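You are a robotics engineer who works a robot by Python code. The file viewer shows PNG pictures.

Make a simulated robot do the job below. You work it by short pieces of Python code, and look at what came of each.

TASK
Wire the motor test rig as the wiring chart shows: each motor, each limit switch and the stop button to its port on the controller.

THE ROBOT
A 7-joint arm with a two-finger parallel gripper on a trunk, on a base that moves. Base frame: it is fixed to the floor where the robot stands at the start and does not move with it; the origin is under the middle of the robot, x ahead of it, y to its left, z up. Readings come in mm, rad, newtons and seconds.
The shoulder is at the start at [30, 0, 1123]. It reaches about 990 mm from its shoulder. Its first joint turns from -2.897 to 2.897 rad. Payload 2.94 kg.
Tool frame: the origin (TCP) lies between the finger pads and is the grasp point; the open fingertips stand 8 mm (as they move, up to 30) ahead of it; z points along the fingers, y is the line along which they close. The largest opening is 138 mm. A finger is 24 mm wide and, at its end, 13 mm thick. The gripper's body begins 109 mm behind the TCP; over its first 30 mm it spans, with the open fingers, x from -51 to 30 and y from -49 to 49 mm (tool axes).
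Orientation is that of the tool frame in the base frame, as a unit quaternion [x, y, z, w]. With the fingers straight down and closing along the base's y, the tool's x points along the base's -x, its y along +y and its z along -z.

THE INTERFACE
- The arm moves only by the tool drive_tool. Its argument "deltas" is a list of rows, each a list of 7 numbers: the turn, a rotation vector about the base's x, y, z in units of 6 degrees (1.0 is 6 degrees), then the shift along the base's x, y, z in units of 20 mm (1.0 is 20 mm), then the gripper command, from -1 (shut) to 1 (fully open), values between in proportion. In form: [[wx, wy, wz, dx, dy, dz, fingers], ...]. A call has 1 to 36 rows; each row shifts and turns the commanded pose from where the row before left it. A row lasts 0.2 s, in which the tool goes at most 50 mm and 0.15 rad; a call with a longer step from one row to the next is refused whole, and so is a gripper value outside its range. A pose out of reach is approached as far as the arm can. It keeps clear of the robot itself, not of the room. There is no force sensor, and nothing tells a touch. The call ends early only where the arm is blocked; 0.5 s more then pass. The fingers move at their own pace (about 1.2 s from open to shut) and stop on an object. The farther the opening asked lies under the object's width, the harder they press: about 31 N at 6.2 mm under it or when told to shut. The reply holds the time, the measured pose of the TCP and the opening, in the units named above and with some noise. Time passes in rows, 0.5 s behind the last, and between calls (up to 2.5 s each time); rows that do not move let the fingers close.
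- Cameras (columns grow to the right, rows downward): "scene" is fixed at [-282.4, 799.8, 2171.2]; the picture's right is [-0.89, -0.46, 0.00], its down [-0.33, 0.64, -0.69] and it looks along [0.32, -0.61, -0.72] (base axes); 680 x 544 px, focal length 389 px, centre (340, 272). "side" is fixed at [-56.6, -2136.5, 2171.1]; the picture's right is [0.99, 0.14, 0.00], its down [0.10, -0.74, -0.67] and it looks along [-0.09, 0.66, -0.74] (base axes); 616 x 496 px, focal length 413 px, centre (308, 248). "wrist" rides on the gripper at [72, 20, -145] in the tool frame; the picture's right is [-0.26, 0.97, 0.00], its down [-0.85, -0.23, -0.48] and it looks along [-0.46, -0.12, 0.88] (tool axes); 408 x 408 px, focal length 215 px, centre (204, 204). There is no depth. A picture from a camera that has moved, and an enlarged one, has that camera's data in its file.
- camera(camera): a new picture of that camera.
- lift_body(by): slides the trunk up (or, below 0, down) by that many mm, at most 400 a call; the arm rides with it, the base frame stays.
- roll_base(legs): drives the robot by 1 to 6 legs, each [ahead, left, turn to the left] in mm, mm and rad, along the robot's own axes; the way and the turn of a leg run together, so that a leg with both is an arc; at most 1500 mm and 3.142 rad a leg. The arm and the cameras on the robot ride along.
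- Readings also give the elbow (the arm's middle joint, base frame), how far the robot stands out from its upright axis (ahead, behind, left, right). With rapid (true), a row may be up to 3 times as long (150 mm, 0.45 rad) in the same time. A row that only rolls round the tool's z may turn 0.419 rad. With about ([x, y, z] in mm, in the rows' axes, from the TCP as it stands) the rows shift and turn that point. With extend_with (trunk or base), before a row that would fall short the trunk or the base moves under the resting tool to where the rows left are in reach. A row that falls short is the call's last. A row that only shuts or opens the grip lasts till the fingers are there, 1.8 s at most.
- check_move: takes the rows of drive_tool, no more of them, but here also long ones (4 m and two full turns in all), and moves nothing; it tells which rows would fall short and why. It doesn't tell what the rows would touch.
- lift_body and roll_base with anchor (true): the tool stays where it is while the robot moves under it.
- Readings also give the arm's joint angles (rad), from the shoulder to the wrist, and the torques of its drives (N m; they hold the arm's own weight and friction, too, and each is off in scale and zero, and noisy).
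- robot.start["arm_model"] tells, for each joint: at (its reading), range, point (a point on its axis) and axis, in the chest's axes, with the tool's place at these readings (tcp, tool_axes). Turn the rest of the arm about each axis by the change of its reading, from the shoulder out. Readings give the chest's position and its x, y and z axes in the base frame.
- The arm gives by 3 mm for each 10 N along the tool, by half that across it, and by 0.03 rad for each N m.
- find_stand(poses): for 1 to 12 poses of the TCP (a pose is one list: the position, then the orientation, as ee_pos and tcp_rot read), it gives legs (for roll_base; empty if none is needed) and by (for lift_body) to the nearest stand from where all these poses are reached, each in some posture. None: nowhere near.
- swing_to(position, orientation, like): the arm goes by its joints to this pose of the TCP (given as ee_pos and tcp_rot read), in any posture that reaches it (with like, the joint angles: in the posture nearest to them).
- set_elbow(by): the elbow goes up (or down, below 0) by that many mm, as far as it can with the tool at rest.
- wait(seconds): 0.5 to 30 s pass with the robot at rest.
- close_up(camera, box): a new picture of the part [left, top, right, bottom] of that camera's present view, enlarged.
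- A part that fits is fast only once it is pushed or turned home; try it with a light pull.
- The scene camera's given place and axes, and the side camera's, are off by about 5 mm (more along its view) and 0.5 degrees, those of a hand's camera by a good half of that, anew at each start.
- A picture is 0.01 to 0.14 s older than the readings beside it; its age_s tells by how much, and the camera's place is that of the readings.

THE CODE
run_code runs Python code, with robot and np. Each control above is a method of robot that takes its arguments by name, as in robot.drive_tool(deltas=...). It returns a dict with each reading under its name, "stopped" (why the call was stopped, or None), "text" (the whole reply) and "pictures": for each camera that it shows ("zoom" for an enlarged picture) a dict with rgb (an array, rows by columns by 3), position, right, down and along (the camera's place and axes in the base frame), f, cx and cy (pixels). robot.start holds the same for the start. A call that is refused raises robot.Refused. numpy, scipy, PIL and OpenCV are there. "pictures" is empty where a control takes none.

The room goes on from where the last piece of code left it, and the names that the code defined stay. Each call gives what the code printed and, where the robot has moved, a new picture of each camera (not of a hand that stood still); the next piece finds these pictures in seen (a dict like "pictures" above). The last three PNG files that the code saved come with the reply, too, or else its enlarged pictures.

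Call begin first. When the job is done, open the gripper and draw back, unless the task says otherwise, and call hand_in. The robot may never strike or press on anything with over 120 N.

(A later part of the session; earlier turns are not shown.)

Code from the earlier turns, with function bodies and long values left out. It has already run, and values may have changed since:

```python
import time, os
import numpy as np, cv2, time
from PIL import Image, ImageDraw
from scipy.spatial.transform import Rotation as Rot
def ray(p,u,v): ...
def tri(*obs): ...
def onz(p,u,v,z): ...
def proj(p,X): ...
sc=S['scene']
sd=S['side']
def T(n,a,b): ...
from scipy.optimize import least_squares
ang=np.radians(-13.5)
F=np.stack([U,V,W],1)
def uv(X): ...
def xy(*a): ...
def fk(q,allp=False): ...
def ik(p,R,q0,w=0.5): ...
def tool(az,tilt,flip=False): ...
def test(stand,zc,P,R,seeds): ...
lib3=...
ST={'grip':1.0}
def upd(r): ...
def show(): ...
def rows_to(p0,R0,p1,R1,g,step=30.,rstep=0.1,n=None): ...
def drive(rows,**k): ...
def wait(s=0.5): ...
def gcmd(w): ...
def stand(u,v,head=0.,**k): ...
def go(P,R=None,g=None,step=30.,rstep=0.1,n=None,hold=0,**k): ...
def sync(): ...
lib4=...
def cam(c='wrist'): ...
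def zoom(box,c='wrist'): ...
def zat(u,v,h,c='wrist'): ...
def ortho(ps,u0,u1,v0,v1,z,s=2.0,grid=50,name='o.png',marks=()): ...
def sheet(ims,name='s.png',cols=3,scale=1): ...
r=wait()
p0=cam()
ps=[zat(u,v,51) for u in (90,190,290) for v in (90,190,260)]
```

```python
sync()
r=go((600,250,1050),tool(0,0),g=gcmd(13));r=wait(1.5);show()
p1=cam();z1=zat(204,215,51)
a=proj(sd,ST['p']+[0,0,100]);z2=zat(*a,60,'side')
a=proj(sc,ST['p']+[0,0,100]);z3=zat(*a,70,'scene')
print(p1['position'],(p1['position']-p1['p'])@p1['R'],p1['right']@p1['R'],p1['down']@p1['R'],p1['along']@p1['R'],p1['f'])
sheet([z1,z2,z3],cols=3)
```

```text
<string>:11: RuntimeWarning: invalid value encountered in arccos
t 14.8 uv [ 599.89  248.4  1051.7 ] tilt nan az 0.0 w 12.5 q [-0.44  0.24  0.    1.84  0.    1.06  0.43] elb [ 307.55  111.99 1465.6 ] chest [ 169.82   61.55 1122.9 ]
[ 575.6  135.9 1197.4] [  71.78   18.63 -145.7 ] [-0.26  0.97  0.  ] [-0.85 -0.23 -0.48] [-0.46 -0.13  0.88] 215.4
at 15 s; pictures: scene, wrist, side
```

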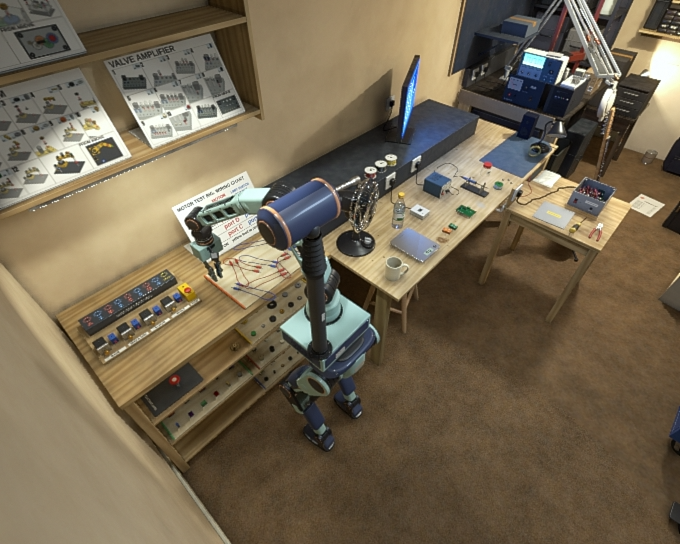

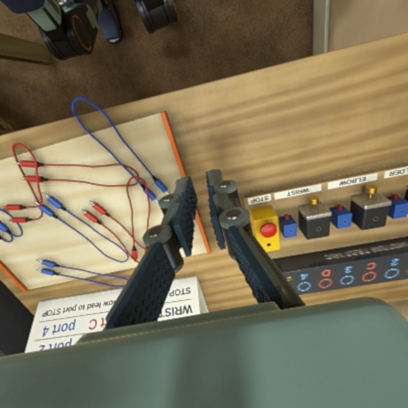

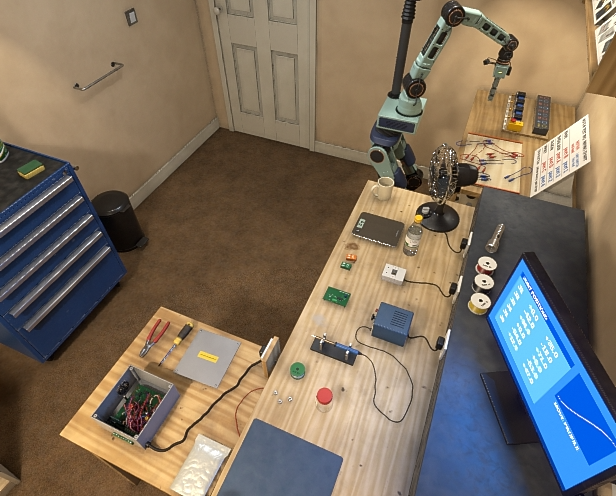

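```python
sheet([z1,z2,z3],'s1.png',cols=3)
print(os.listdir('.'), os.listdir('pics')[-5:])
```

```text
['now.json', '.link', 'sd.png', 'lib3.py', '.new', 'lib4.py', '.mark', 's.png', 'sc.png', '.shown', 's1.png', 'lib.py', 'wr.png', 'lib2.py', 'printed.txt', 'pics', 'o.png'] ['005_zoom.json', '001_scene.json', '000_side.png', '031_zoom.png', '035_wrist.png']
at 15 s; pictures: none, as the robot has not moved
```

View /workdir/runs/start0/s1.png

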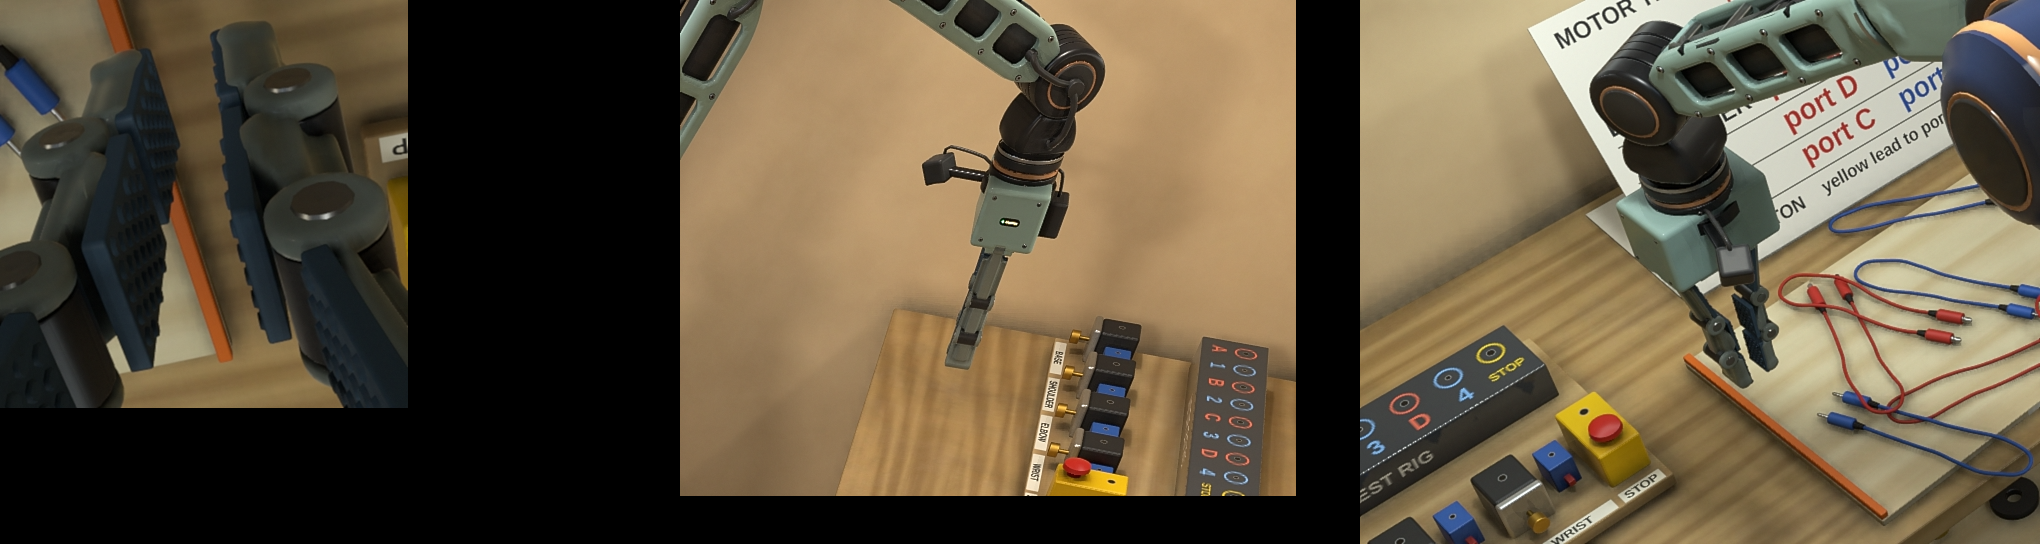

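```python
def show():
    r=ST['r'];z=uv(ST['R'][:,2])
    print('t',r.get('t'),'uv',uv(ST['p']),'tilt %.1f az %.1f'%(np.degrees(np.arccos(np.clip(-z[2],-1,1))),np.degrees(np.arctan2(z[1],z[0]))),'w',r.get('gripper_width'),'q',ST['q'],'elb',uv(r['elbow']),'chest',uv(r['chest position']))
r=stand(210,400);wait(1);show();sync()
r=go((760,500,1020),tool(0,0),g=1.0);show();r=wait(1);show()
p0=cam()
ps=[zat(u,v,51) for u in (60,160,260,350) for v in (130,230)]
ortho([p0]+ps,680,1030,250,770,891,2.5)
```

```text
t 19.4 uv [ 640.17  603.62 1050.9 ] tilt 0.1 az 7.4 w 12.5 q [-0.44  0.24  0.    1.84  0.    1.06  0.43] elb [ 353.28  459.57 1466.3 ] chest [ 213.37  411.79 1124.1 ]
  err [-3.54 -2.05 -0.7 ] [ 0.09  0.24 -0.17]
t 21.1 uv [ 756.46  497.95 1019.3 ] tilt 0.3 az 160.1 w 138.0 q [-0.21  0.48 -0.07  1.58  0.04  1.09  0.14] elb [ 434.19  451.95 1426.9 ] chest [ 213.12  411.93 1124.1 ]
t 22.1 uv [ 756.72  497.7  1019.3 ] tilt 0.0 az 0.0 w 138.0 q [-0.21  0.48 -0.07  1.58  0.04  1.08  0.14] elb [ 434.07  449.45 1424.9 ] chest [ 213.37  411.79 1124.1 ]
at 22 s; pictures: scene, wrist, side, o.png
```

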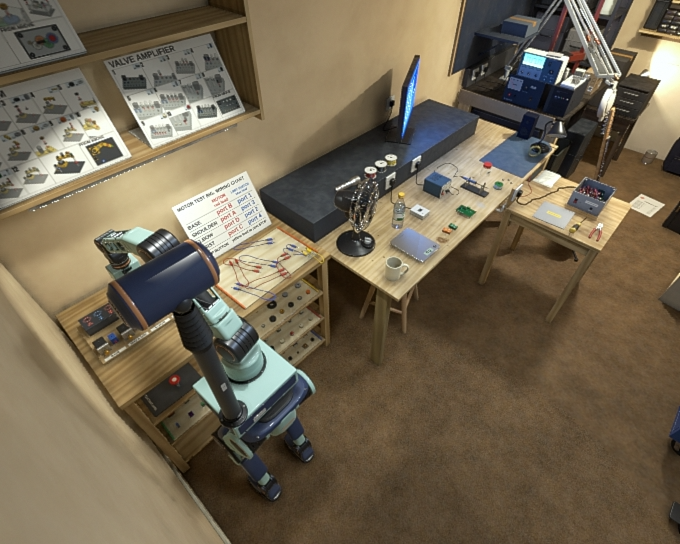

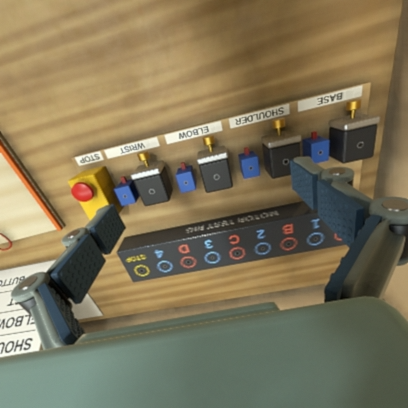

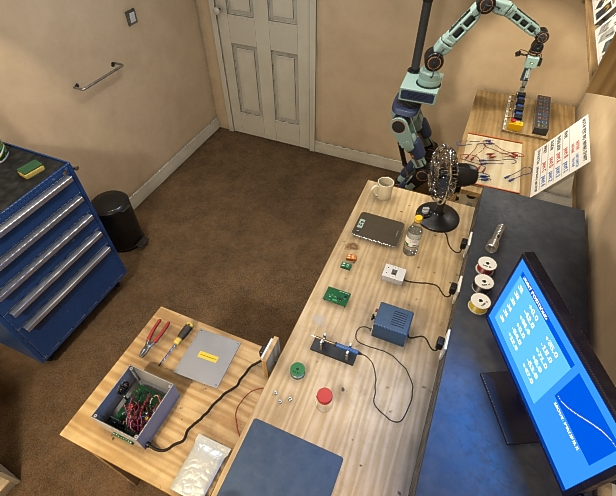

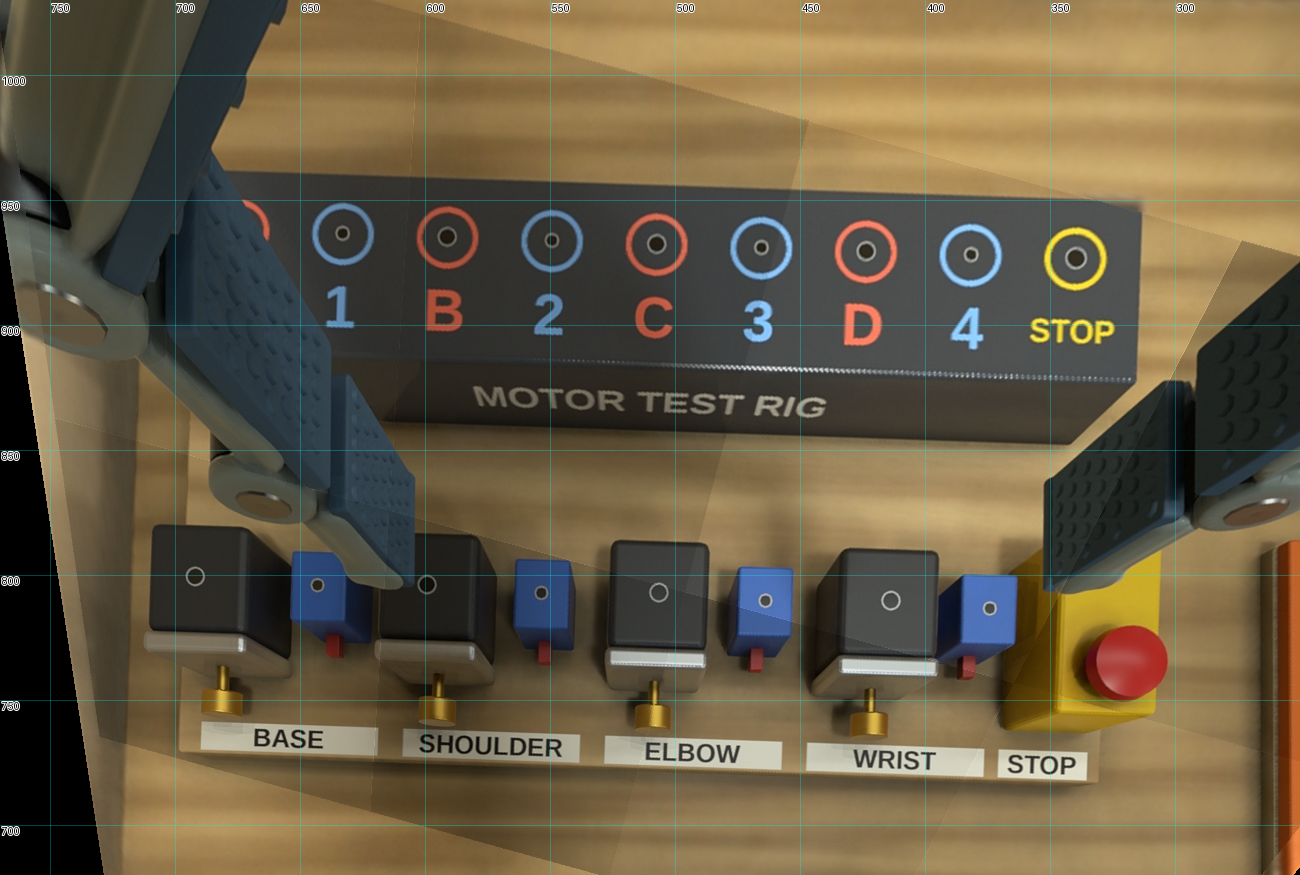

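```python
def go(P,R=None,g=None,step=30.,rstep=0.1,n=None,hold=0,fix=0,quiet=False,**k):
    """P in furniture axes; fix: passes of closed-loop correction (free air only)"""
    if g is not None: ST['grip']=g
    if R is None: R=ST['Rc']
    p1=xy(P)
    rows=rows_to(ST['pc'],ST['Rc'],p1,R,ST['grip'],step,rstep,n)+[[0,0,0,0,0,0,ST['grip']]]*hold
    r=drive(rows,**k);ST['pc']=p1;ST['Rc']=R
    for i in range(fix):
        if r.get('stopped'): break
        r=wait(0.5)
        if np.linalg.norm(ST['p']-p1)<0.25 and np.linalg.norm(Rot.from_matrix(ST['R']@R.T).as_rotvec())<0.004: break
        r=drive(rows_to(ST['p'],ST['R'],p1,R,ST['grip'],10,0.05))
    e=uv(ST['p']-p1);er=uv(Rot.from_matrix(ST['R']@R.T).as_rotvec())
    if not quiet and (r.get('stopped') or np.linalg.norm(e)>1.5 or np.linalg.norm(er)>0.02): print('  err',e,np.degrees(er))
    return r
for P in [(760,500,1000),(780,500,1000),(780,520,1000),(780,520,1001),(781,520,1001),(781,521,1001)]:
    go(P,quiet=True);a=uv(ST['p'])-P;wait(.5);print(a,uv(ST['p'])-P)
go((800,500,960),tool(0,30),fix=2);show()
p0=cam()
SK={'A':(938,675,891),'1':(936.5,633,891),'B':(935.3,591.3,891),'2':(934,549.3,891),'C':(932.5,507.5,891),'3':(931,465.6,891),'D':(929.6,423.8,891),'4':(928.3,382,891),'STOP':(926.8,340,891),
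'mB':(800,693,888),'mS':(797,600,888),'mE':(794,507,888),'mW':(791,413,888),'lB':(800,648,879),'lS':(797,555,879),'lE':(794,462,879),'lW':(791,369,879),'stop':(792,323,891)}
SK={k:np.array(v,float) for k,v in SK.items()}
zs=[zat(*proj(p0,xy(SK[k])),34) for k in ('mE','lE','C')]
sheet(zs)
```

```text
[-0.61 -2.27  1.9 ] [-0.42 -2.23  2.  ]
[-2.7  -1.06  2.6 ] [-0.87  0.31  1.4 ]
[-1.25 -0.96  0.1 ] [-1.27 -0.87  0.1 ]
[-1.25 -0.96 -0.2 ] [-1.25 -0.96 -0.2 ]
[-1.29 -1.55  2.2 ] [-1.19 -1.53  2.1 ]
[ 0.24 -0.34  0.7 ] [ 0.17 -0.46  0.6 ]
  err [1.62 0.46 0.7 ] [ 0.46 -0.06 -0.17]
t 32.5 uv [801.62 500.46 960.7 ] tilt 30.1 az 0.6 w 138.0 q [-0.36  0.42 -0.2   2.02 -0.11  0.2   0.32] elb [ 409.8   470.46 1436.9 ] chest [ 213.29  411.67 1124.1 ]
at 32 s; pictures: scene, wrist, side, s.png
```

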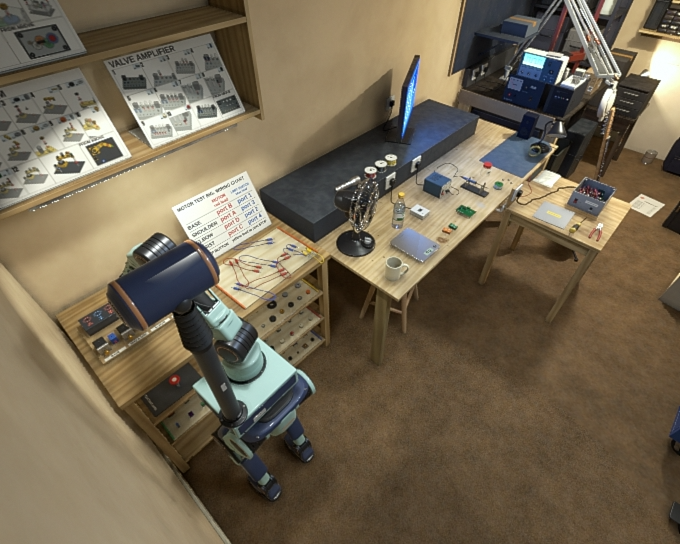

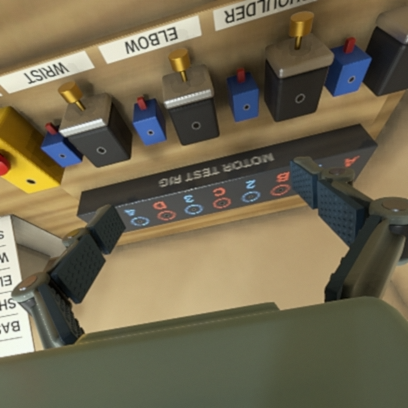

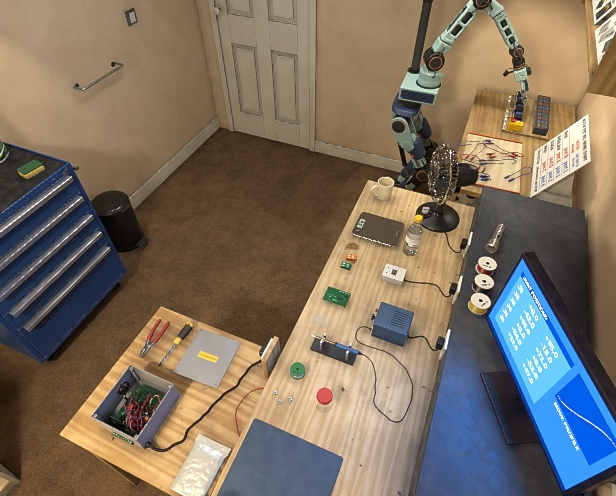

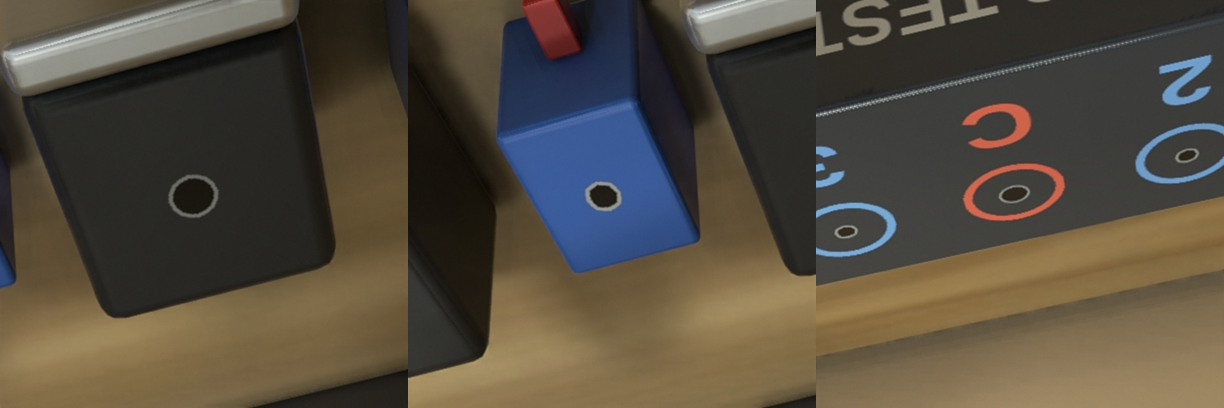

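```python
def step(d,n=1,hold=0,w=(0,0,0)):
    dd=xy(d);ww=xy(w)
    rows=[[*map(float,ww/n/6),*map(float,dd/n/20),ST['grip']]]*n+[[0,0,0,0,0,0,ST['grip']]]*hold
    r=drive(rows);ST['pc']=ST['pc']+dd;ST['Rc']=Rot.from_rotvec(np.radians(ww)).as_matrix()@ST['Rc'];return r
b=uv(ST['p']);c=np.zeros(3)
for d in [(0,0,0)]*3+[(-.5,0,0)]*6+[(0,.5,0)]*6+[(0,0,.5)]*6+[(0,0,-.5)]*4:
    r=step(d);c+=d;a=uv(ST['p'])-b;print(r['t'],c,a,a-c,r['joint angles'],r['chest position'])
```

```text
32.8 [0. 0. 0.] [ 0.6  -0.37  0.1 ] [ 0.6  -0.37  0.1 ] [-0.361, 0.419, -0.197, 2.014, -0.112, 0.202, 0.319] [303.6, 350.6, 1124.1]
33.1 [0. 0. 0.] [ 0.6  -0.37  0.  ] [ 0.6  -0.37  0.  ] [-0.361, 0.419, -0.197, 2.014, -0.112, 0.202, 0.319] [303.6, 350.6, 1124.1]
33.4 [0. 0. 0.] [ 0.51 -0.39  0.  ] [ 0.51 -0.39  0.  ] [-0.361, 0.419, -0.197, 2.016, -0.112, 0.202, 0.319] [303.6, 350.6, 1124.1]
33.9 [-0.5  0.   0. ] [-0.17  0.27  0.  ] [0.33 0.27 0.  ] [-0.367, 0.419, -0.199, 2.018, -0.112, 0.202, 0.321] [303.5, 350.7, 1124.1]
34.2 [-1.  0.  0.] [-0.17  0.27  0.1 ] [0.83 0.27 0.1 ] [-0.367, 0.419, -0.199, 2.018, -0.112, 0.202, 0.321] [303.6, 350.6, 1124.1]
34.5 [-1.5  0.   0. ] [-0.09  0.39  0.1 ] [1.41 0.39 0.1 ] [-0.367, 0.419, -0.199, 2.018, -0.112, 0.202, 0.321] [303.6, 350.6, 1124.1]
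34.9 [-2.  0.  0.] [-3.1   0.08 -1.1 ] [-1.1   0.08 -1.1 ] [-0.37, 0.417, -0.202, 2.023, -0.113, 0.197, 0.323] [303.5, 350.7, 1124.0]
35.4 [-2.5  0.   0. ] [-4.63  0.43  1.4 ] [-2.13  0.43  1.4 ] [-0.374, 0.415, -0.204, 2.023, -0.113, 0.199, 0.326] [303.5, 350.7, 1124.1]
35.7 [-3.  0.  0.] [-4.63  0.43  1.3 ] [-1.63  0.43  1.3 ] [-0.374, 0.415, -0.204, 2.025, -0.113, 0.199, 0.326] [303.6, 350.6, 1124.1]
36.0 [-3.   0.5  0. ] [-4.63  0.43  1.3 ] [-1.63 -0.07  1.3 ] [-0.374, 0.415, -0.204, 2.023, -0.113, 0.199, 0.326] [303.6, 350.6, 1124.1]
36.5 [-3.  1.  0.] [-3.98  2.03  1.2 ] [-0.98  1.03  1.2 ] [-0.379, 0.414, -0.208, 2.025, -0.113, 0.199, 0.328] [303.5, 350.7, 1124.1]
37.2 [-3.   1.5  0. ] [-4.83  2.13  0.7 ] [-1.83  0.63  0.7 ] [-0.375, 0.415, -0.206, 2.023, -0.113, 0.201, 0.328] [303.6, 350.6, 1124.1]
37.4 [-3.  2.  0.] [-4.83  2.13  0.7 ] [-1.83  0.13  0.7 ] [-0.377, 0.415, -0.206, 2.023, -0.113, 0.201, 0.328] [303.6, 350.6, 1124.1]
37.8 [-3.   2.5  0. ] [-4.52  2.1   1.3 ] [-1.52 -0.4   1.3 ] [-0.38, 0.414, -0.209, 2.025, -0.115, 0.201, 0.33] [303.5, 350.7, 1124.1]
38.2 [-3.  3.  0.] [-3.19  3.45  1.5 ] [-0.19  0.45  1.5 ] [-0.382, 0.415, -0.209, 2.021, -0.115, 0.201, 0.332] [303.6, 350.7, 1124.1]
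38.7 [-3.   3.   0.5] [-4.03  4.38  0.6 ] [-1.03  1.38  0.1 ] [-0.387, 0.415, -0.213, 2.023, -0.115, 0.201, 0.335] [303.5, 350.7, 1124.1]
39.0 [-3.  3.  1.] [-4.01  4.28  0.6 ] [-1.01  1.28 -0.4 ] [-0.387, 0.415, -0.213, 2.023, -0.115, 0.201, 0.335] [303.6, 350.6, 1124.1]
39.3 [-3.   3.   1.5] [-4.01  4.28  0.6 ] [-1.01  1.28 -0.9 ] [-0.387, 0.415, -0.213, 2.023, -0.115, 0.201, 0.335] [303.6, 350.6, 1124.1]
39.7 [-3.  3.  2.] [-5.08  4.44  2.6 ] [-2.08  1.44  0.6 ] [-0.387, 0.414, -0.213, 2.023, -0.115, 0.204, 0.335] [303.5, 350.6, 1124.1]
40.2 [-3.   3.   2.5] [-3.87  4.11  1.7 ] [-0.87  1.11 -0.8 ] [-0.382, 0.412, -0.209, 2.019, -0.115, 0.206, 0.332] [303.5, 350.6, 1124.1]
40.5 [-3.  3.  3.] [-3.89  4.21  1.7 ] [-0.89  1.21 -1.3 ] [-0.382, 0.412, -0.209, 2.019, -0.115, 0.206, 0.332] [303.6, 350.6, 1124.1]
40.9 [-3.   3.   2.5] [-4.66  4.43  1.1 ] [-1.66  1.43 -1.4 ] [-0.386, 0.408, -0.211, 2.025, -0.115, 0.204, 0.333] [303.5, 350.7, 1124.1]
41.3 [-3.  3.  2.] [-4.66  2.69  1.7 ] [-1.66 -0.31 -0.3 ] [-0.386, 0.41, -0.213, 2.026, -0.115, 0.202, 0.333] [303.6, 350.6, 1124.1]
41.6 [-3.   3.   1.5] [-4.66  2.69  1.6 ] [-1.66 -0.31  0.1 ] [-0.387, 0.412, -0.213, 2.026, -0.115, 0.202, 0.333] [303.6, 350.6, 1124.1]
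41.9 [-3.  3.  1.] [-4.66  2.69  1.7 ] [-1.66 -0.31  0.7 ] [-0.387, 0.412, -0.213, 2.026, -0.115, 0.202, 0.333] [303.6, 350.6, 1124.1]
at 42 s; pictures: scene, wrist, side
```

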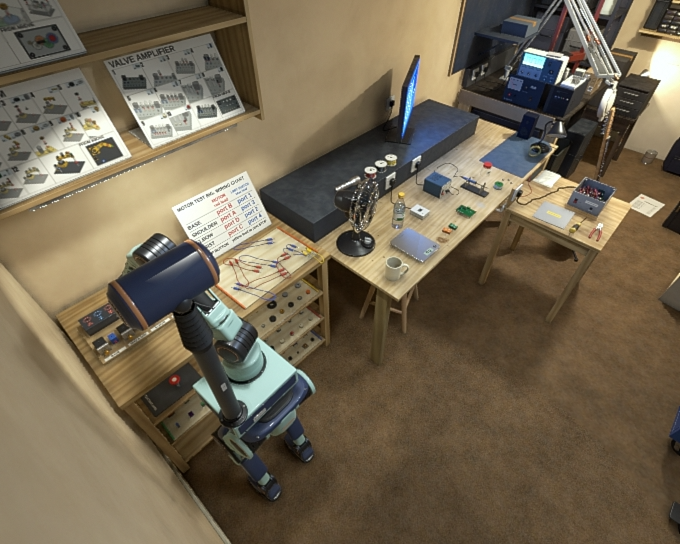

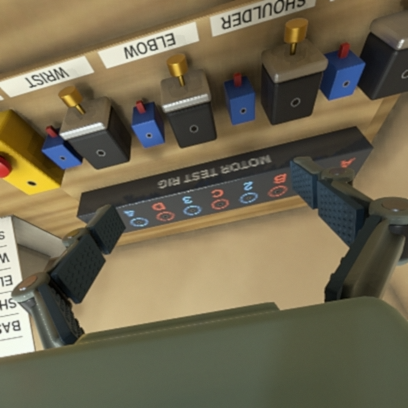

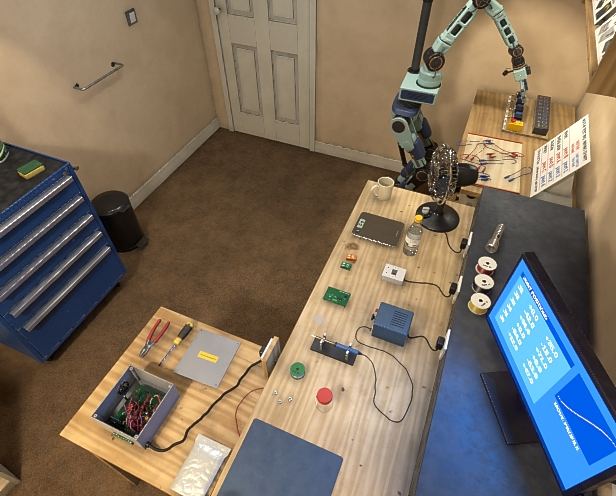

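```python
lib5 = r'''
def kind(k): return 'y' if k.lower()=='stop' else ('r' if (k in 'ABCD' or k[0]=='m') else 'b')
RIM={'r':3.45,'b':2.45,'y':3.9}
def find_socket(p,k,C=None,half=9,s=10.):
    C=SK[k] if C is None else C;r=RIM[kind(k)];h=half+r+1.5
    im=ortho(p,C[0]-h,C[0]+h,C[1]-h,C[1]+h,C[2],s,grid=0,name=None)
    g=im.min(2).astype(np.float32);n=int((r+1.3)*s)
    yy,xx=np.mgrid[-n:n+1,-n:n+1]/s;d=np.hypot(xx,yy)
    t=np.exp(-.5*((d-r)/.33)**2).astype(np.float32);t[d<r-.7]-=0.15
    m=cv2.matchTemplate(g,t,cv2.TM_CCOEFF_NORMED);j,i=np.unravel_index(np.argmax(m),m.shape);sc_=float(m[j,i])
    if 0<j<m.shape[0]-1 and 0<i<m.shape[1]-1:
        dj=.5*(m[j-1,i]-m[j+1,i])/(m[j-1,i]-2*m[j,i]+m[j+1,i]);di=.5*(m[j,i-1]-m[j,i+1])/(m[j,i-1]-2*m[j,i]+m[j,i+1])
    else: dj=di=0;sc_=0
    P=np.array([C[0]+h-(j+dj+n+.5)/s,C[1]+h-(i+di+n+.5)/s,C[2]])
    px=proj(p,xy(P));nrm=(px-[p['cx'],p['cy']])/p['f']
    return P,nrm,sc_,im
def Rc_of(p):
    M=np.stack([p['right'],p['down'],p['along']],1);u_,s_,v_=np.linalg.svd(M);return u_@v_
'''
open('lib5.py','w').write(lib5); exec(lib5)
VIEWS=[]
def calview():
    wait(0.6);p0=cam();obs={};ims=[]
    for k in SK:
        a=proj(p0,xy(SK[k]))
        if not(12<a[0]<396 and 12<a[1]<300): continue
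        z=zat(*a,34);P,nrm,s_,im=find_socket(z,k)
        if s_>0.6: obs[k]=(nrm,s_,P,z['position'],Rc_of(z))
    VIEWS.append((p0,obs));print(len(obs),{k:round(o[1],2) for k,o in obs.items()})
t0=time.time();calview();print(time.time()-t0)
for k,o in VIEWS[0][1].items(): print(k,o[2],o[3])
```

```text
14 {'B': 0.94, '2': 0.92, 'C': 0.94, '3': 0.92, 'D': 0.94, '4': 0.93, 'mS': 0.94, 'mE': 0.93, 'mW': 0.94, 'lB': 0.92, 'lS': 0.89, 'lE': 0.9, 'lW': 0.9, 'stop': 0.97}
10.461169481277466
B [931.83 589.66 891.  ] [ 766.8  354.4 1052.6]
2 [930.29 548.36 891.  ] [ 766.8  354.4 1052.6]
C [928.8  507.04 891.  ] [ 766.8  354.4 1052.6]
3 [927.35 465.75 891.  ] [ 766.8  354.4 1052.6]
D [925.81 424.45 891.  ] [ 766.8  354.4 1052.6]
4 [924.46 383.1  891.  ] [ 766.8  354.4 1052.6]
mS [795.84 598.53 888.  ] [ 766.8  354.4 1052.6]
mE [792.56 506.1  888.  ] [ 766.8  354.4 1052.6]
mW [789.28 413.63 888.  ] [ 766.8  354.4 1052.6]
lB [799.06 646.21 879.  ] [ 766.8  354.4 1052.6]
lS [795.79 554.09 879.  ] [ 766.8  354.4 1052.6]
lE [792.51 461.93 879.  ] [ 766.8  354.4 1052.6]
lW [789.24 369.76 879.  ] [ 766.8  354.4 1052.6]
stop [798.88 327.58 891.  ] [ 766.8  354.4 1052.6]
at 43 s; pictures: scene, wrist, side, 118_zoom.png, 119_zoom.png, 120_zoom.png
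```

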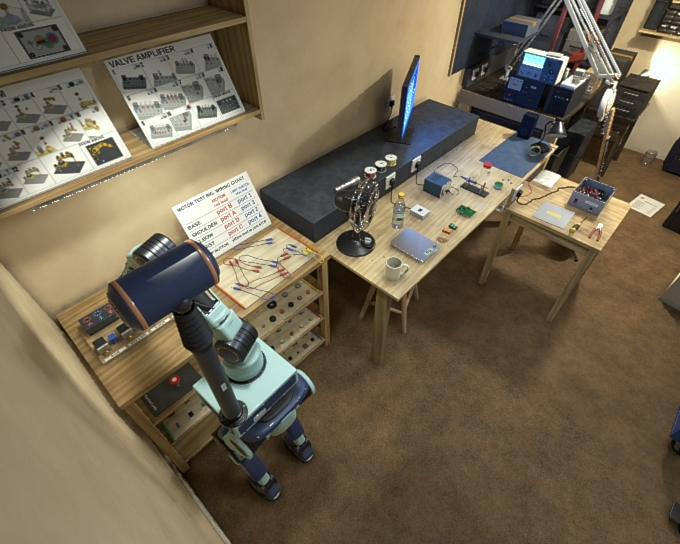

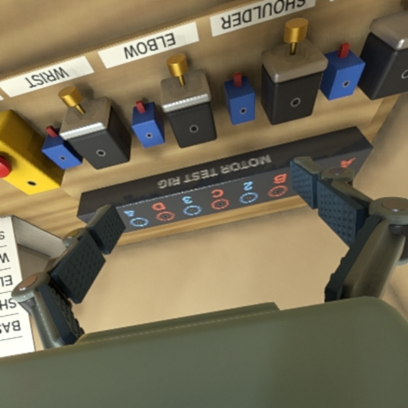

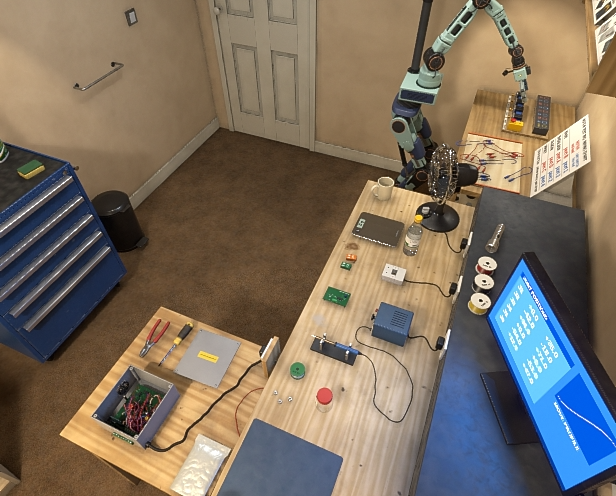

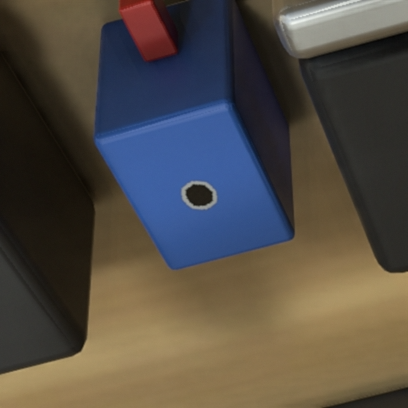

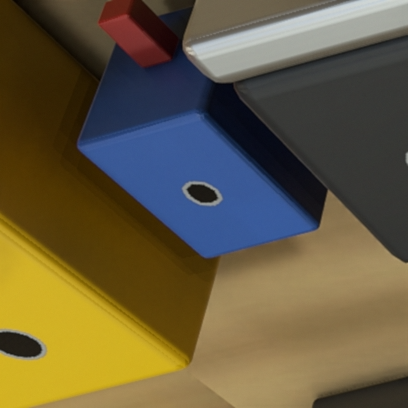

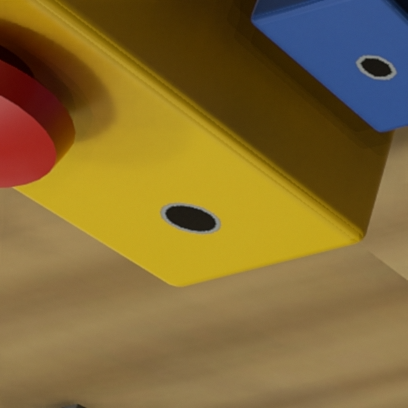

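```python
SK['stop']=np.array([798.5,327.5,891.])
def chk(P,R):
    rows=rows_to(ST['pc'],ST['Rc'],xy(P),R,ST['grip'],30,.1)
    if len(rows)>36: rows=rows_to(ST['pc'],ST['Rc'],xy(P),R,ST['grip'],n=36)
    return robot.check_move(deltas=rows)
print(chk((870,600,980),tool(0,20)))
for P,R in [((880,600,980),tool(0,20)),((820,600,1000),tool(0,0)),((840,560,1000),tool(45,0)),((860,560,990),tool(60,30)),((870,520,980),tool(90,35)),((870,450,1000),tool(90,0)),((860,400,980),tool(20,20)),((830,400,1000),tool(-45,0)),((850,440,1000),tool(-60,15)),((770,450,1080),tool(0,0))]:
    r=go(P,R,quiet=True);show()
    if r['stopped']: break
    calview()
sheet([v[0] for v in VIEWS],cols=4,scale=.75)
```

```text
{'stopped': None, 'text': 'every row is in reach', 'every row is in reach': '', 'pictures': {}}
t 44.0 uv [881.56 603.57 978.7 ] tilt 19.8 az 0.9 w 138.0 q [-0.41  0.7  -0.13  1.39 -0.04  0.73  0.37] elb [ 479.71  512.96 1376.8 ] chest [ 213.17  411.74 1124.1 ]
13 {'A': 0.91, '1': 0.89, 'B': 0.91, '2': 0.89, 'C': 0.92, '3': 0.91, 'D': 0.93, '4': 0.91, 'STOP': 0.94, 'mS': 0.85, 'mE': 0.8, 'lB': 0.83, 'lS': 0.85}
t 45.8 uv [ 821.98  600.69 1001.3 ] tilt 0.7 az 45.3 w 138.0 q [-0.34  0.74 -0.05  1.2   0.05  1.2   0.29] elb [ 496.55  498.9  1365.9 ] chest [ 213.34  411.88 1124.1 ]
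15 {'A': 0.91, '1': 0.89, 'B': 0.91, '2': 0.89, 'C': 0.92, '3': 0.89, 'D': 0.74, 'mB': 0.92, 'mS': 0.85, 'mE': 0.76, 'mW': 0.75, 'lB': 0.85, 'lS': 0.91, 'lE': 0.82, 'lW': 0.86}
t 48.3 uv [ 841.36  561.11 1001.1 ] tilt 0.4 az 137.6 w 138.0 q [-0.17  0.78  0.11  1.14 -0.07  1.24 -0.5 ] elb [ 514.05  463.3  1354.8 ] chest [ 213.39  411.69 1124.1 ]
15 {'A': 0.93, '1': 0.9, 'B': 0.92, '2': 0.9, 'C': 0.93, '3': 0.89, 'D': 0.92, '4': 0.89, 'mS': 0.95, 'mE': 0.93, 'mW': 0.93, 'lB': 0.92, 'lS': 0.87, 'lE': 0.91, 'lW': 0.91}
t 50.5 uv [861.12 560.2  989.8 ] tilt 30.1 az 61.0 w 138.0 q [ 0.26  0.68  0.45  1.52  0.25  0.71 -1.14] elb [ 489.22  365.4  1381.3 ] chest [ 213.2   412.06 1124.1 ]
10 {'A': 0.94, '1': 0.92, 'B': 0.92, '2': 0.89, 'C': 0.9, '3': 0.86, 'mB': 0.97, 'mS': 0.94, 'lB': 0.91, 'lS': 0.88}
t 52.7 uv [869.71 519.28 979.7 ] tilt 35.2 az 91.0 w 138.0 q [ 0.38  0.96  0.58  1.13  0.16  1.16 -1.64] elb [ 542.28  315.3  1305.4 ] chest [ 213.32  411.98 1124.1 ]
12 {'A': 0.94, '1': 0.94, 'B': 0.94, '2': 0.91, 'C': 0.89, '3': 0.86, 'D': 0.87, 'mB': 0.97, 'mS': 0.97, 'mE': 0.94, 'lB': 0.96, 'lS': 0.93}
t 55.1 uv [869.69 449.54 998.6 ] tilt 0.6 az 163.3 w 138.0 q [ 0.1   0.84  0.3   1.05 -0.23  1.29 -1.38] elb [ 532.24  395.68 1337.6 ] chest [ 213.46  411.81 1124.  ]
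17 {'A': 0.93, '1': 0.9, 'B': 0.92, '2': 0.89, 'C': 0.9, '3': 0.88, 'D': 0.91, '4': 0.88, 'STOP': 0.9, 'mB': 0.97, 'mS': 0.97, 'mE': 0.95, 'mW': 0.92, 'lB': 0.92, 'lS': 0.93, 'lE': 0.89, 'lW': 0.84}
t 58.6 uv [863.15 399.23 981.5 ] tilt 20.3 az 22.1 w 138.0 q [ 0.2   0.58  0.14  1.59  0.13  0.66 -0.52] elb [ 467.36  372.49 1406.  ] chest [ 213.27  411.76 1124.1 ]
11 {'A': 0.94, 'C': 0.93, '3': 0.91, 'D': 0.92, '4': 0.91, 'STOP': 0.92, 'mE': 0.94, 'lS': 0.91, 'lE': 0.92, 'lW': 0.83, 'stop': 0.7}
t 62.1 uv [ 832.12  400.83 1001.4 ] tilt 0.5 az 29.2 w 138.0 q [-0.11  0.69 -0.23  1.3   0.16  1.16  0.67] elb [ 497.66  433.45 1378.5 ] chest [ 213.24  411.86 1124.  ]
12 {'B': 0.89, '2': 0.87, 'C': 0.89, '3': 0.87, 'D': 0.9, '4': 0.89, 'STOP': 0.93, 'mE': 0.94, 'mW': 0.89, 'lE': 0.87, 'lW': 0.88, 'stop': 0.96}
t 63.9 uv [ 852.33  440.85 1000.9 ] tilt 15.2 az -57.9 w 138.0 q [-0.4   0.69 -0.4   1.36  0.01  1.01  1.15] elb [ 482.19  500.49 1378.3 ] chest [ 213.22  411.55 1124.1 ]
11 {'2': 0.85, 'C': 0.89, '3': 0.88, 'D': 0.93, '4': 0.92, 'STOP': 0.95, 'mE': 0.9, 'mW': 0.9, 'lE': 0.84, 'lW': 0.89, 'stop': 0.97}
t 67.1 uv [ 771.27  450.81 1082.  ] tilt 0.4 az 25.0 w 138.0 q [-0.13  0.45 -0.1   1.45  0.05  1.24  0.04] elb [ 425.94  433.2  1433.8 ] chest [ 213.37  411.79 1124.  ]
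15 {'B': 0.92, '2': 0.91, 'C': 0.92, '3': 0.9, 'D': 0.93, '4': 0.9, 'STOP': 0.93, 'mB': 0.95, 'mS': 0.95, 'mW': 0.64, 'lB': 0.91, 'lS': 0.91, 'lE': 0.79, 'lW': 0.8, 'stop': 0.85}
at 68 s; pictures: scene, wrist, side, s.png
```

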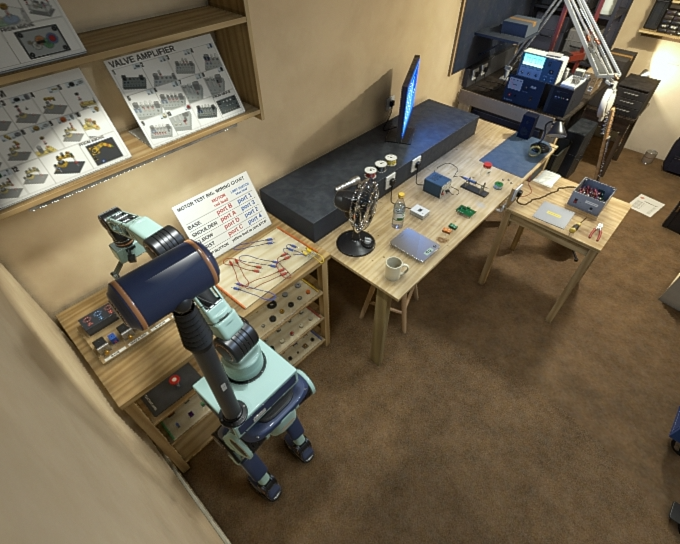

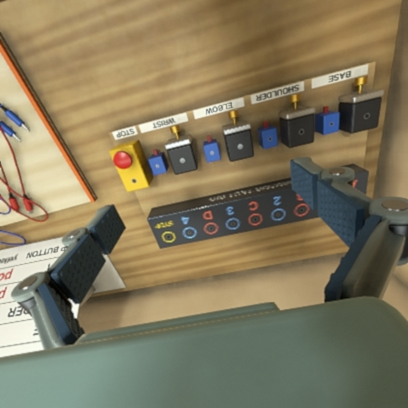

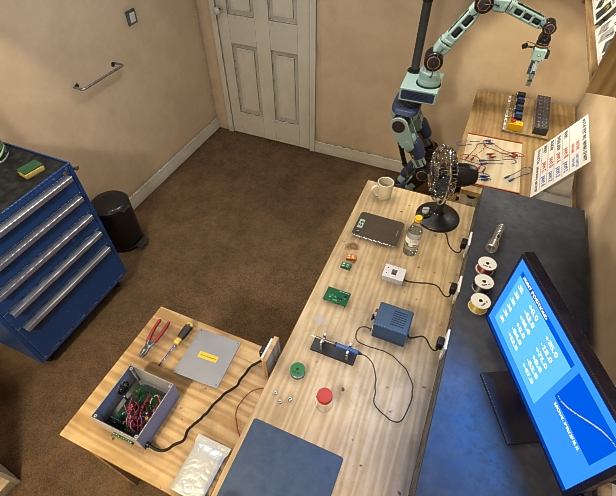

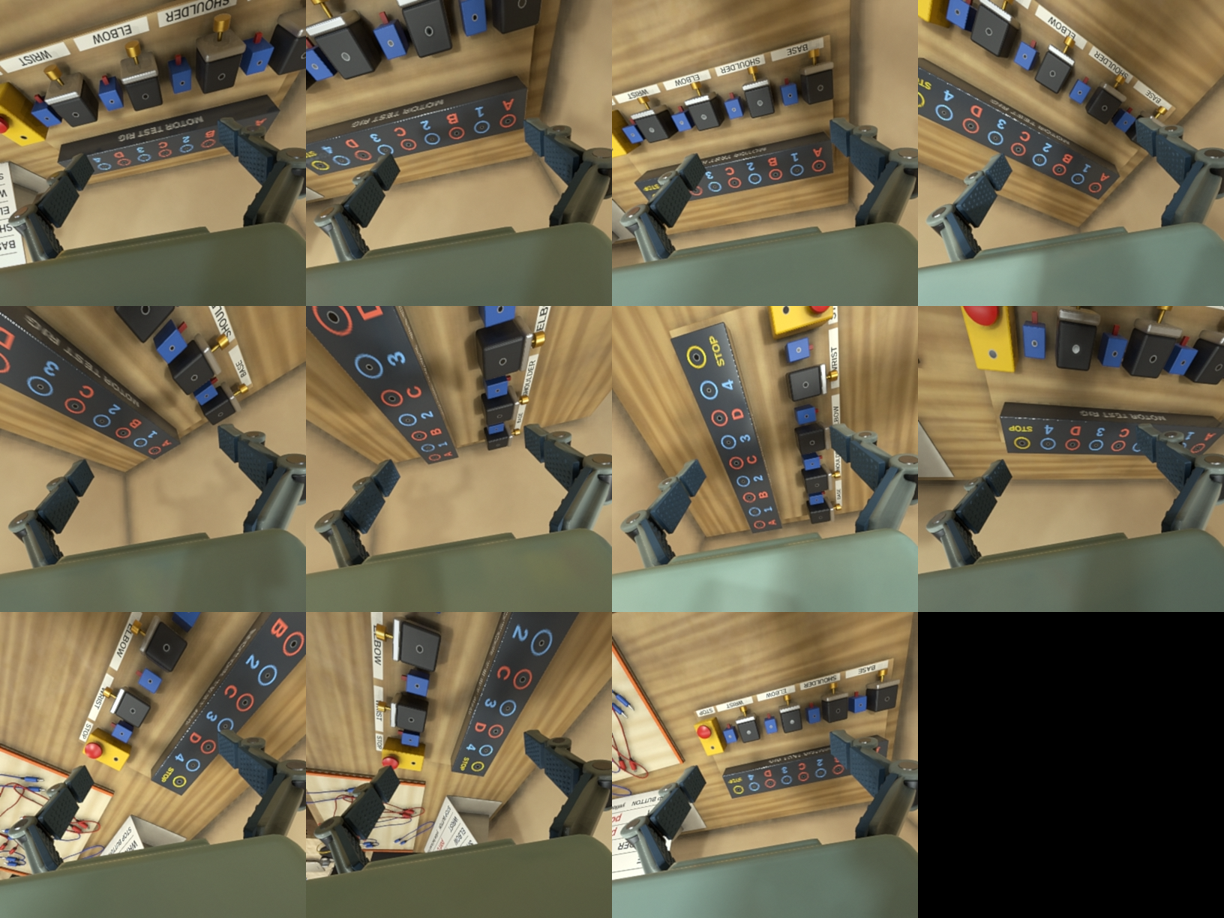

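```python
keys=list(SK);nv=len(VIEWS)
def res(x,full=False):
    dt,dr=x[:3],x[3:6];Pk=x[6:6+54].reshape(18,3);dv=x[60:60+6*nv].reshape(nv,6);out=[]
    RD=Rot.from_rotvec(dr).as_matrix()
    for i,(p0,obs) in enumerate(VIEWS):
        o=list(obs.values())[0];pos,Rc=o[3],o[4]
        Rn=Rot.from_rotvec(dv[i,3:]).as_matrix()
        pos=pos+Rc@dt+dv[i,:3];Rr=Rn@Rc@RD
        for k,o in obs.items():
            if o[1]<0.8: continue
            q=(xy(Pk[keys.index(k)])-pos)@Rr
            out+=list((q[:2]/q[2]-o[0])*215.4/0.06)
    n=len(out)
    out+=list((dv[:,:3]/0.5).ravel())+list((dv[:,3:]/0.002).ravel())
    return (np.array(out),n) if full else np.array(out)
x0=np.r_[np.zeros(6),np.array([SK[k] for k in keys]).ravel(),np.zeros(6*nv)]
s=least_squares(res,x0,loss='soft_l1',x_scale='jac')
r_,n=res(s.x,True);print('px rms',np.sqrt(np.mean(r_[:n]**2))*.06,np.abs(r_[:n]).max()*.06)
cov=np.linalg.inv(s.jac.T@s.jac);sd_=np.sqrt(np.diag(cov))
print('dt',s.x[:3],sd_[:3],'dr',np.degrees(s.x[3:6]),np.degrees(sd_[3:6]))
for k,P in zip(keys,s.x[6:60].reshape(18,3)):print(k,P)
dv=s.x[60:].reshape(nv,6);print(np.c_[dv[:,:3],np.degrees(dv[:,3:])])
CAL=s.x.copy()
# nominal camera in tool
Cs=[Rot.from_matrix(v[0]['R'].T@Rc_of(v[0])) for v in VIEWS];CN=Rot.concatenate(Cs).mean().as_matrix()
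print(CN.round(4).tolist(),[np.degrees((c*Rot.from_matrix(CN).inv()).magnitude()).round(2) for c in Cs])
print(np.array([(v[0]['position']-v[0]['p'])@v[0]['R'] for v in VIEWS]))
```

```text
px rms 0.005380864163839567 0.01686590717521962
dt [ 1.3   0.53 -0.83] [0.33 0.76 1.01] dr [ 0.17  0.07 -0.05] [0.06 0.09 0.1 ]
A [943.58 680.56 884.68]
1 [942.13 637.62 884.72]
B [940.7  594.65 884.78]
2 [939.27 551.72 884.73]
C [937.85 508.76 884.7 ]
3 [936.41 465.82 884.71]
D [934.98 422.86 884.64]
4 [933.54 379.92 884.7 ]
STOP [932.13 336.95 884.7 ]
mB [802.21 699.28 882.85]
mS [799.01 603.38 882.74]
mE [795.81 507.49 882.72]
mW [792.61 411.62 882.73]
lB [802.66 653.26 872.81]
lS [799.46 557.38 872.8 ]
lE [796.26 461.49 872.8 ]
lW [793.06 365.63 872.79]
stop [803.6  321.26 884.77]
[[-0.55  0.56  0.41  0.02  0.11  0.03]
 [ 0.42 -0.25 -0.16  0.02 -0.   -0.05]
 [-0.37  0.31 -1.04  0.07  0.04 -0.02]
 [-0.05  0.17  1.43 -0.04  0.03 -0.01]
 [-0.45 -0.82 -0.44 -0.07 -0.07 -0.03]
 [-0.02  0.76  0.81  0.08 -0.08 -0.06]
 [ 0.1  -0.83 -0.8  -0.02  0.03 -0.  ]
 [ 1.26 -0.47  0.41  0.01  0.02 -0.01]
 [ 0.14 -0.22 -0.08 -0.03  0.   -0.08]
 [-0.21  0.47  0.54 -0.06 -0.02  0.15]
 [ 0.29  0.06 -1.23  0.06 -0.13  0.04]]
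[[-0.262, -0.8488, -0.4592], [0.9651, -0.2304, -0.1248], [0.0001, -0.4759, 0.8795]] [np.float64(0.14), np.float64(0.1), np.float64(0.06), np.float64(0.1), np.float64(0.2), np.float64(0.09), np.float64(0.06), np.float64(0.16), np.float64(0.07), np.float64(0.18), np.float64(0.23)]
[[  70.91   20.76 -145.17]
 [  72.14   19.42 -145.38]
 [  71.61   20.59 -147.03]
 [  72.92   19.89 -144.55]
 [  69.63   20.52 -145.13]
 [  70.49   19.25 -144.77]
 [  70.45   19.75 -147.72]
 [  74.12   21.68 -145.14]
 [  72.69   19.9  -146.21]
 [  70.88   19.72 -145.87]
 [  71.67   20.47 -147.  ]]
at 68 s; pictures: none, as the robot has not moved
```

```python
DT=CAL[:3];RD=Rot.from_rotvec(CAL[3:6]).as_matrix();dv=CAL[60:].reshape(nv,6)
for i,(p0,obs) in enumerate(VIEWS):
    o=list(obs.values())[0];pos,Rc=o[3],o[4]
    pt=pos+Rc@DT+dv[i,:3];Rr=Rot.from_rotvec(dv[i,3:]).as_matrix()@Rc@RD
    Rt=Rr@RD.T@CN.T
    tcp_true=pt-Rr@RD.T@DT-Rt@np.array([71.6,20.1,-145.5])
    tcp_pic=pos-Rc@CN.T@np.array([71.6,20.1,-145.5])
    print(i,'read-true',uv(p0['p']-tcp_true),'pic-true',uv(tcp_pic-tcp_true),'rot read-true',np.degrees(uv(Rot.from_matrix(p0['R']@Rt.T).as_rotvec())), p0['position']-pos)
r=robot.camera(camera='wrist');print(r.keys(),r['text'])
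for i in range(4):
    r=wait(.5);p=cam();print(r['ee_pos'],r['tcp_rot'],p['position'],p['along'].tolist(),r['joint angles'])
```

```text
0 read-true [ 0.16 -0.75 -0.15] pic-true [ 0.83 -0.48 -0.14] rot read-true [ 0.07 -0.15  0.09] [0. 0. 0.]
1 read-true [-0.16  0.92  0.26] pic-true [-0.44  0.2   0.18] rot read-true [-0.02  0.1   0.07] [0. 0. 0.]
2 read-true [ 0.48 -0.71 -0.48] pic-true [ 0.57 -0.34  1.13] rot read-true [-0.02 -0.01  0.01] [0. 0. 0.]
3 read-true [ 1.    0.84 -0.45] pic-true [ 0.13 -0.02 -1.38] rot read-true [ 0.01 -0.03 -0.08] [0. 0. 0.]
4 read-true [-0.17 -1.15 -0.32] pic-true [0.06 1.02 0.4 ] rot read-true [-0.08 -0.05 -0.05] [0. 0. 0.]
5 read-true [-0.66 -2.13 -0.98] pic-true [-0.03 -0.85 -1.07] rot read-true [-0.05  0.03 -0.02] [0. 0. 0.]
6 read-true [-0.47 -0.21 -1.32] pic-true [-0.24  0.85  0.84] rot read-true [ 0.06 -0.07 -0.03] [0. 0. 0.]
7 read-true [ 1.15 -0.82  0.55] pic-true [-1.29  0.17 -0.36] rot read-true [-0.03  0.1  -0.08] [0. 0. 0.]
8 read-true [ 0.61 -0.31 -0.71] pic-true [-0.11  0.31  0.05] rot read-true [0.04 0.07 0.04] [0. 0. 0.]
9 read-true [ 0.5   0.26 -1.  ] pic-true [-0.02 -0.38 -0.66] rot read-true [-0.01 -0.1  -0.04] [0. 0. 0.]
10 read-true [-0.06 -0.34 -0.22] pic-true [-0.58 -0.4   1.12] rot read-true [ 0.03 -0.05  0.07] [0. 0. 0.]
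dict_keys(['stopped', 'text', 'taken', 'pictures']) taken
[855.2, 258.1, 1081.8] [0.121, 0.993, 0.002, 0.003] [ 789.5  294.7 1228.4] [0.4181, -0.2306, -0.8786] [-0.134, 0.449, -0.099, 1.449, 0.049, 1.241, 0.045]
[855.1, 258.1, 1081.8] [0.121, 0.993, 0.002, 0.003] [ 789.5  294.7 1228.4] [0.4181, -0.2307, -0.8786] [-0.134, 0.449, -0.099, 1.449, 0.049, 1.241, 0.045]
[855.1, 258.1, 1081.8] [0.121, 0.993, 0.002, 0.003] [ 789.5  294.7 1228.4] [0.4182, -0.2306, -0.8786] [-0.134, 0.449, -0.099, 1.449, 0.049, 1.241, 0.045]
[855.1, 258.1, 1081.8] [0.121, 0.993, 0.002, 0.003] [ 789.5  294.7 1228.4] [0.4182, -0.2306, -0.8786] [-0.134, 0.449, -0.099, 1.449, 0.049, 1.241, 0.045]
at 70 s; pictures: scene, wrist, side
```

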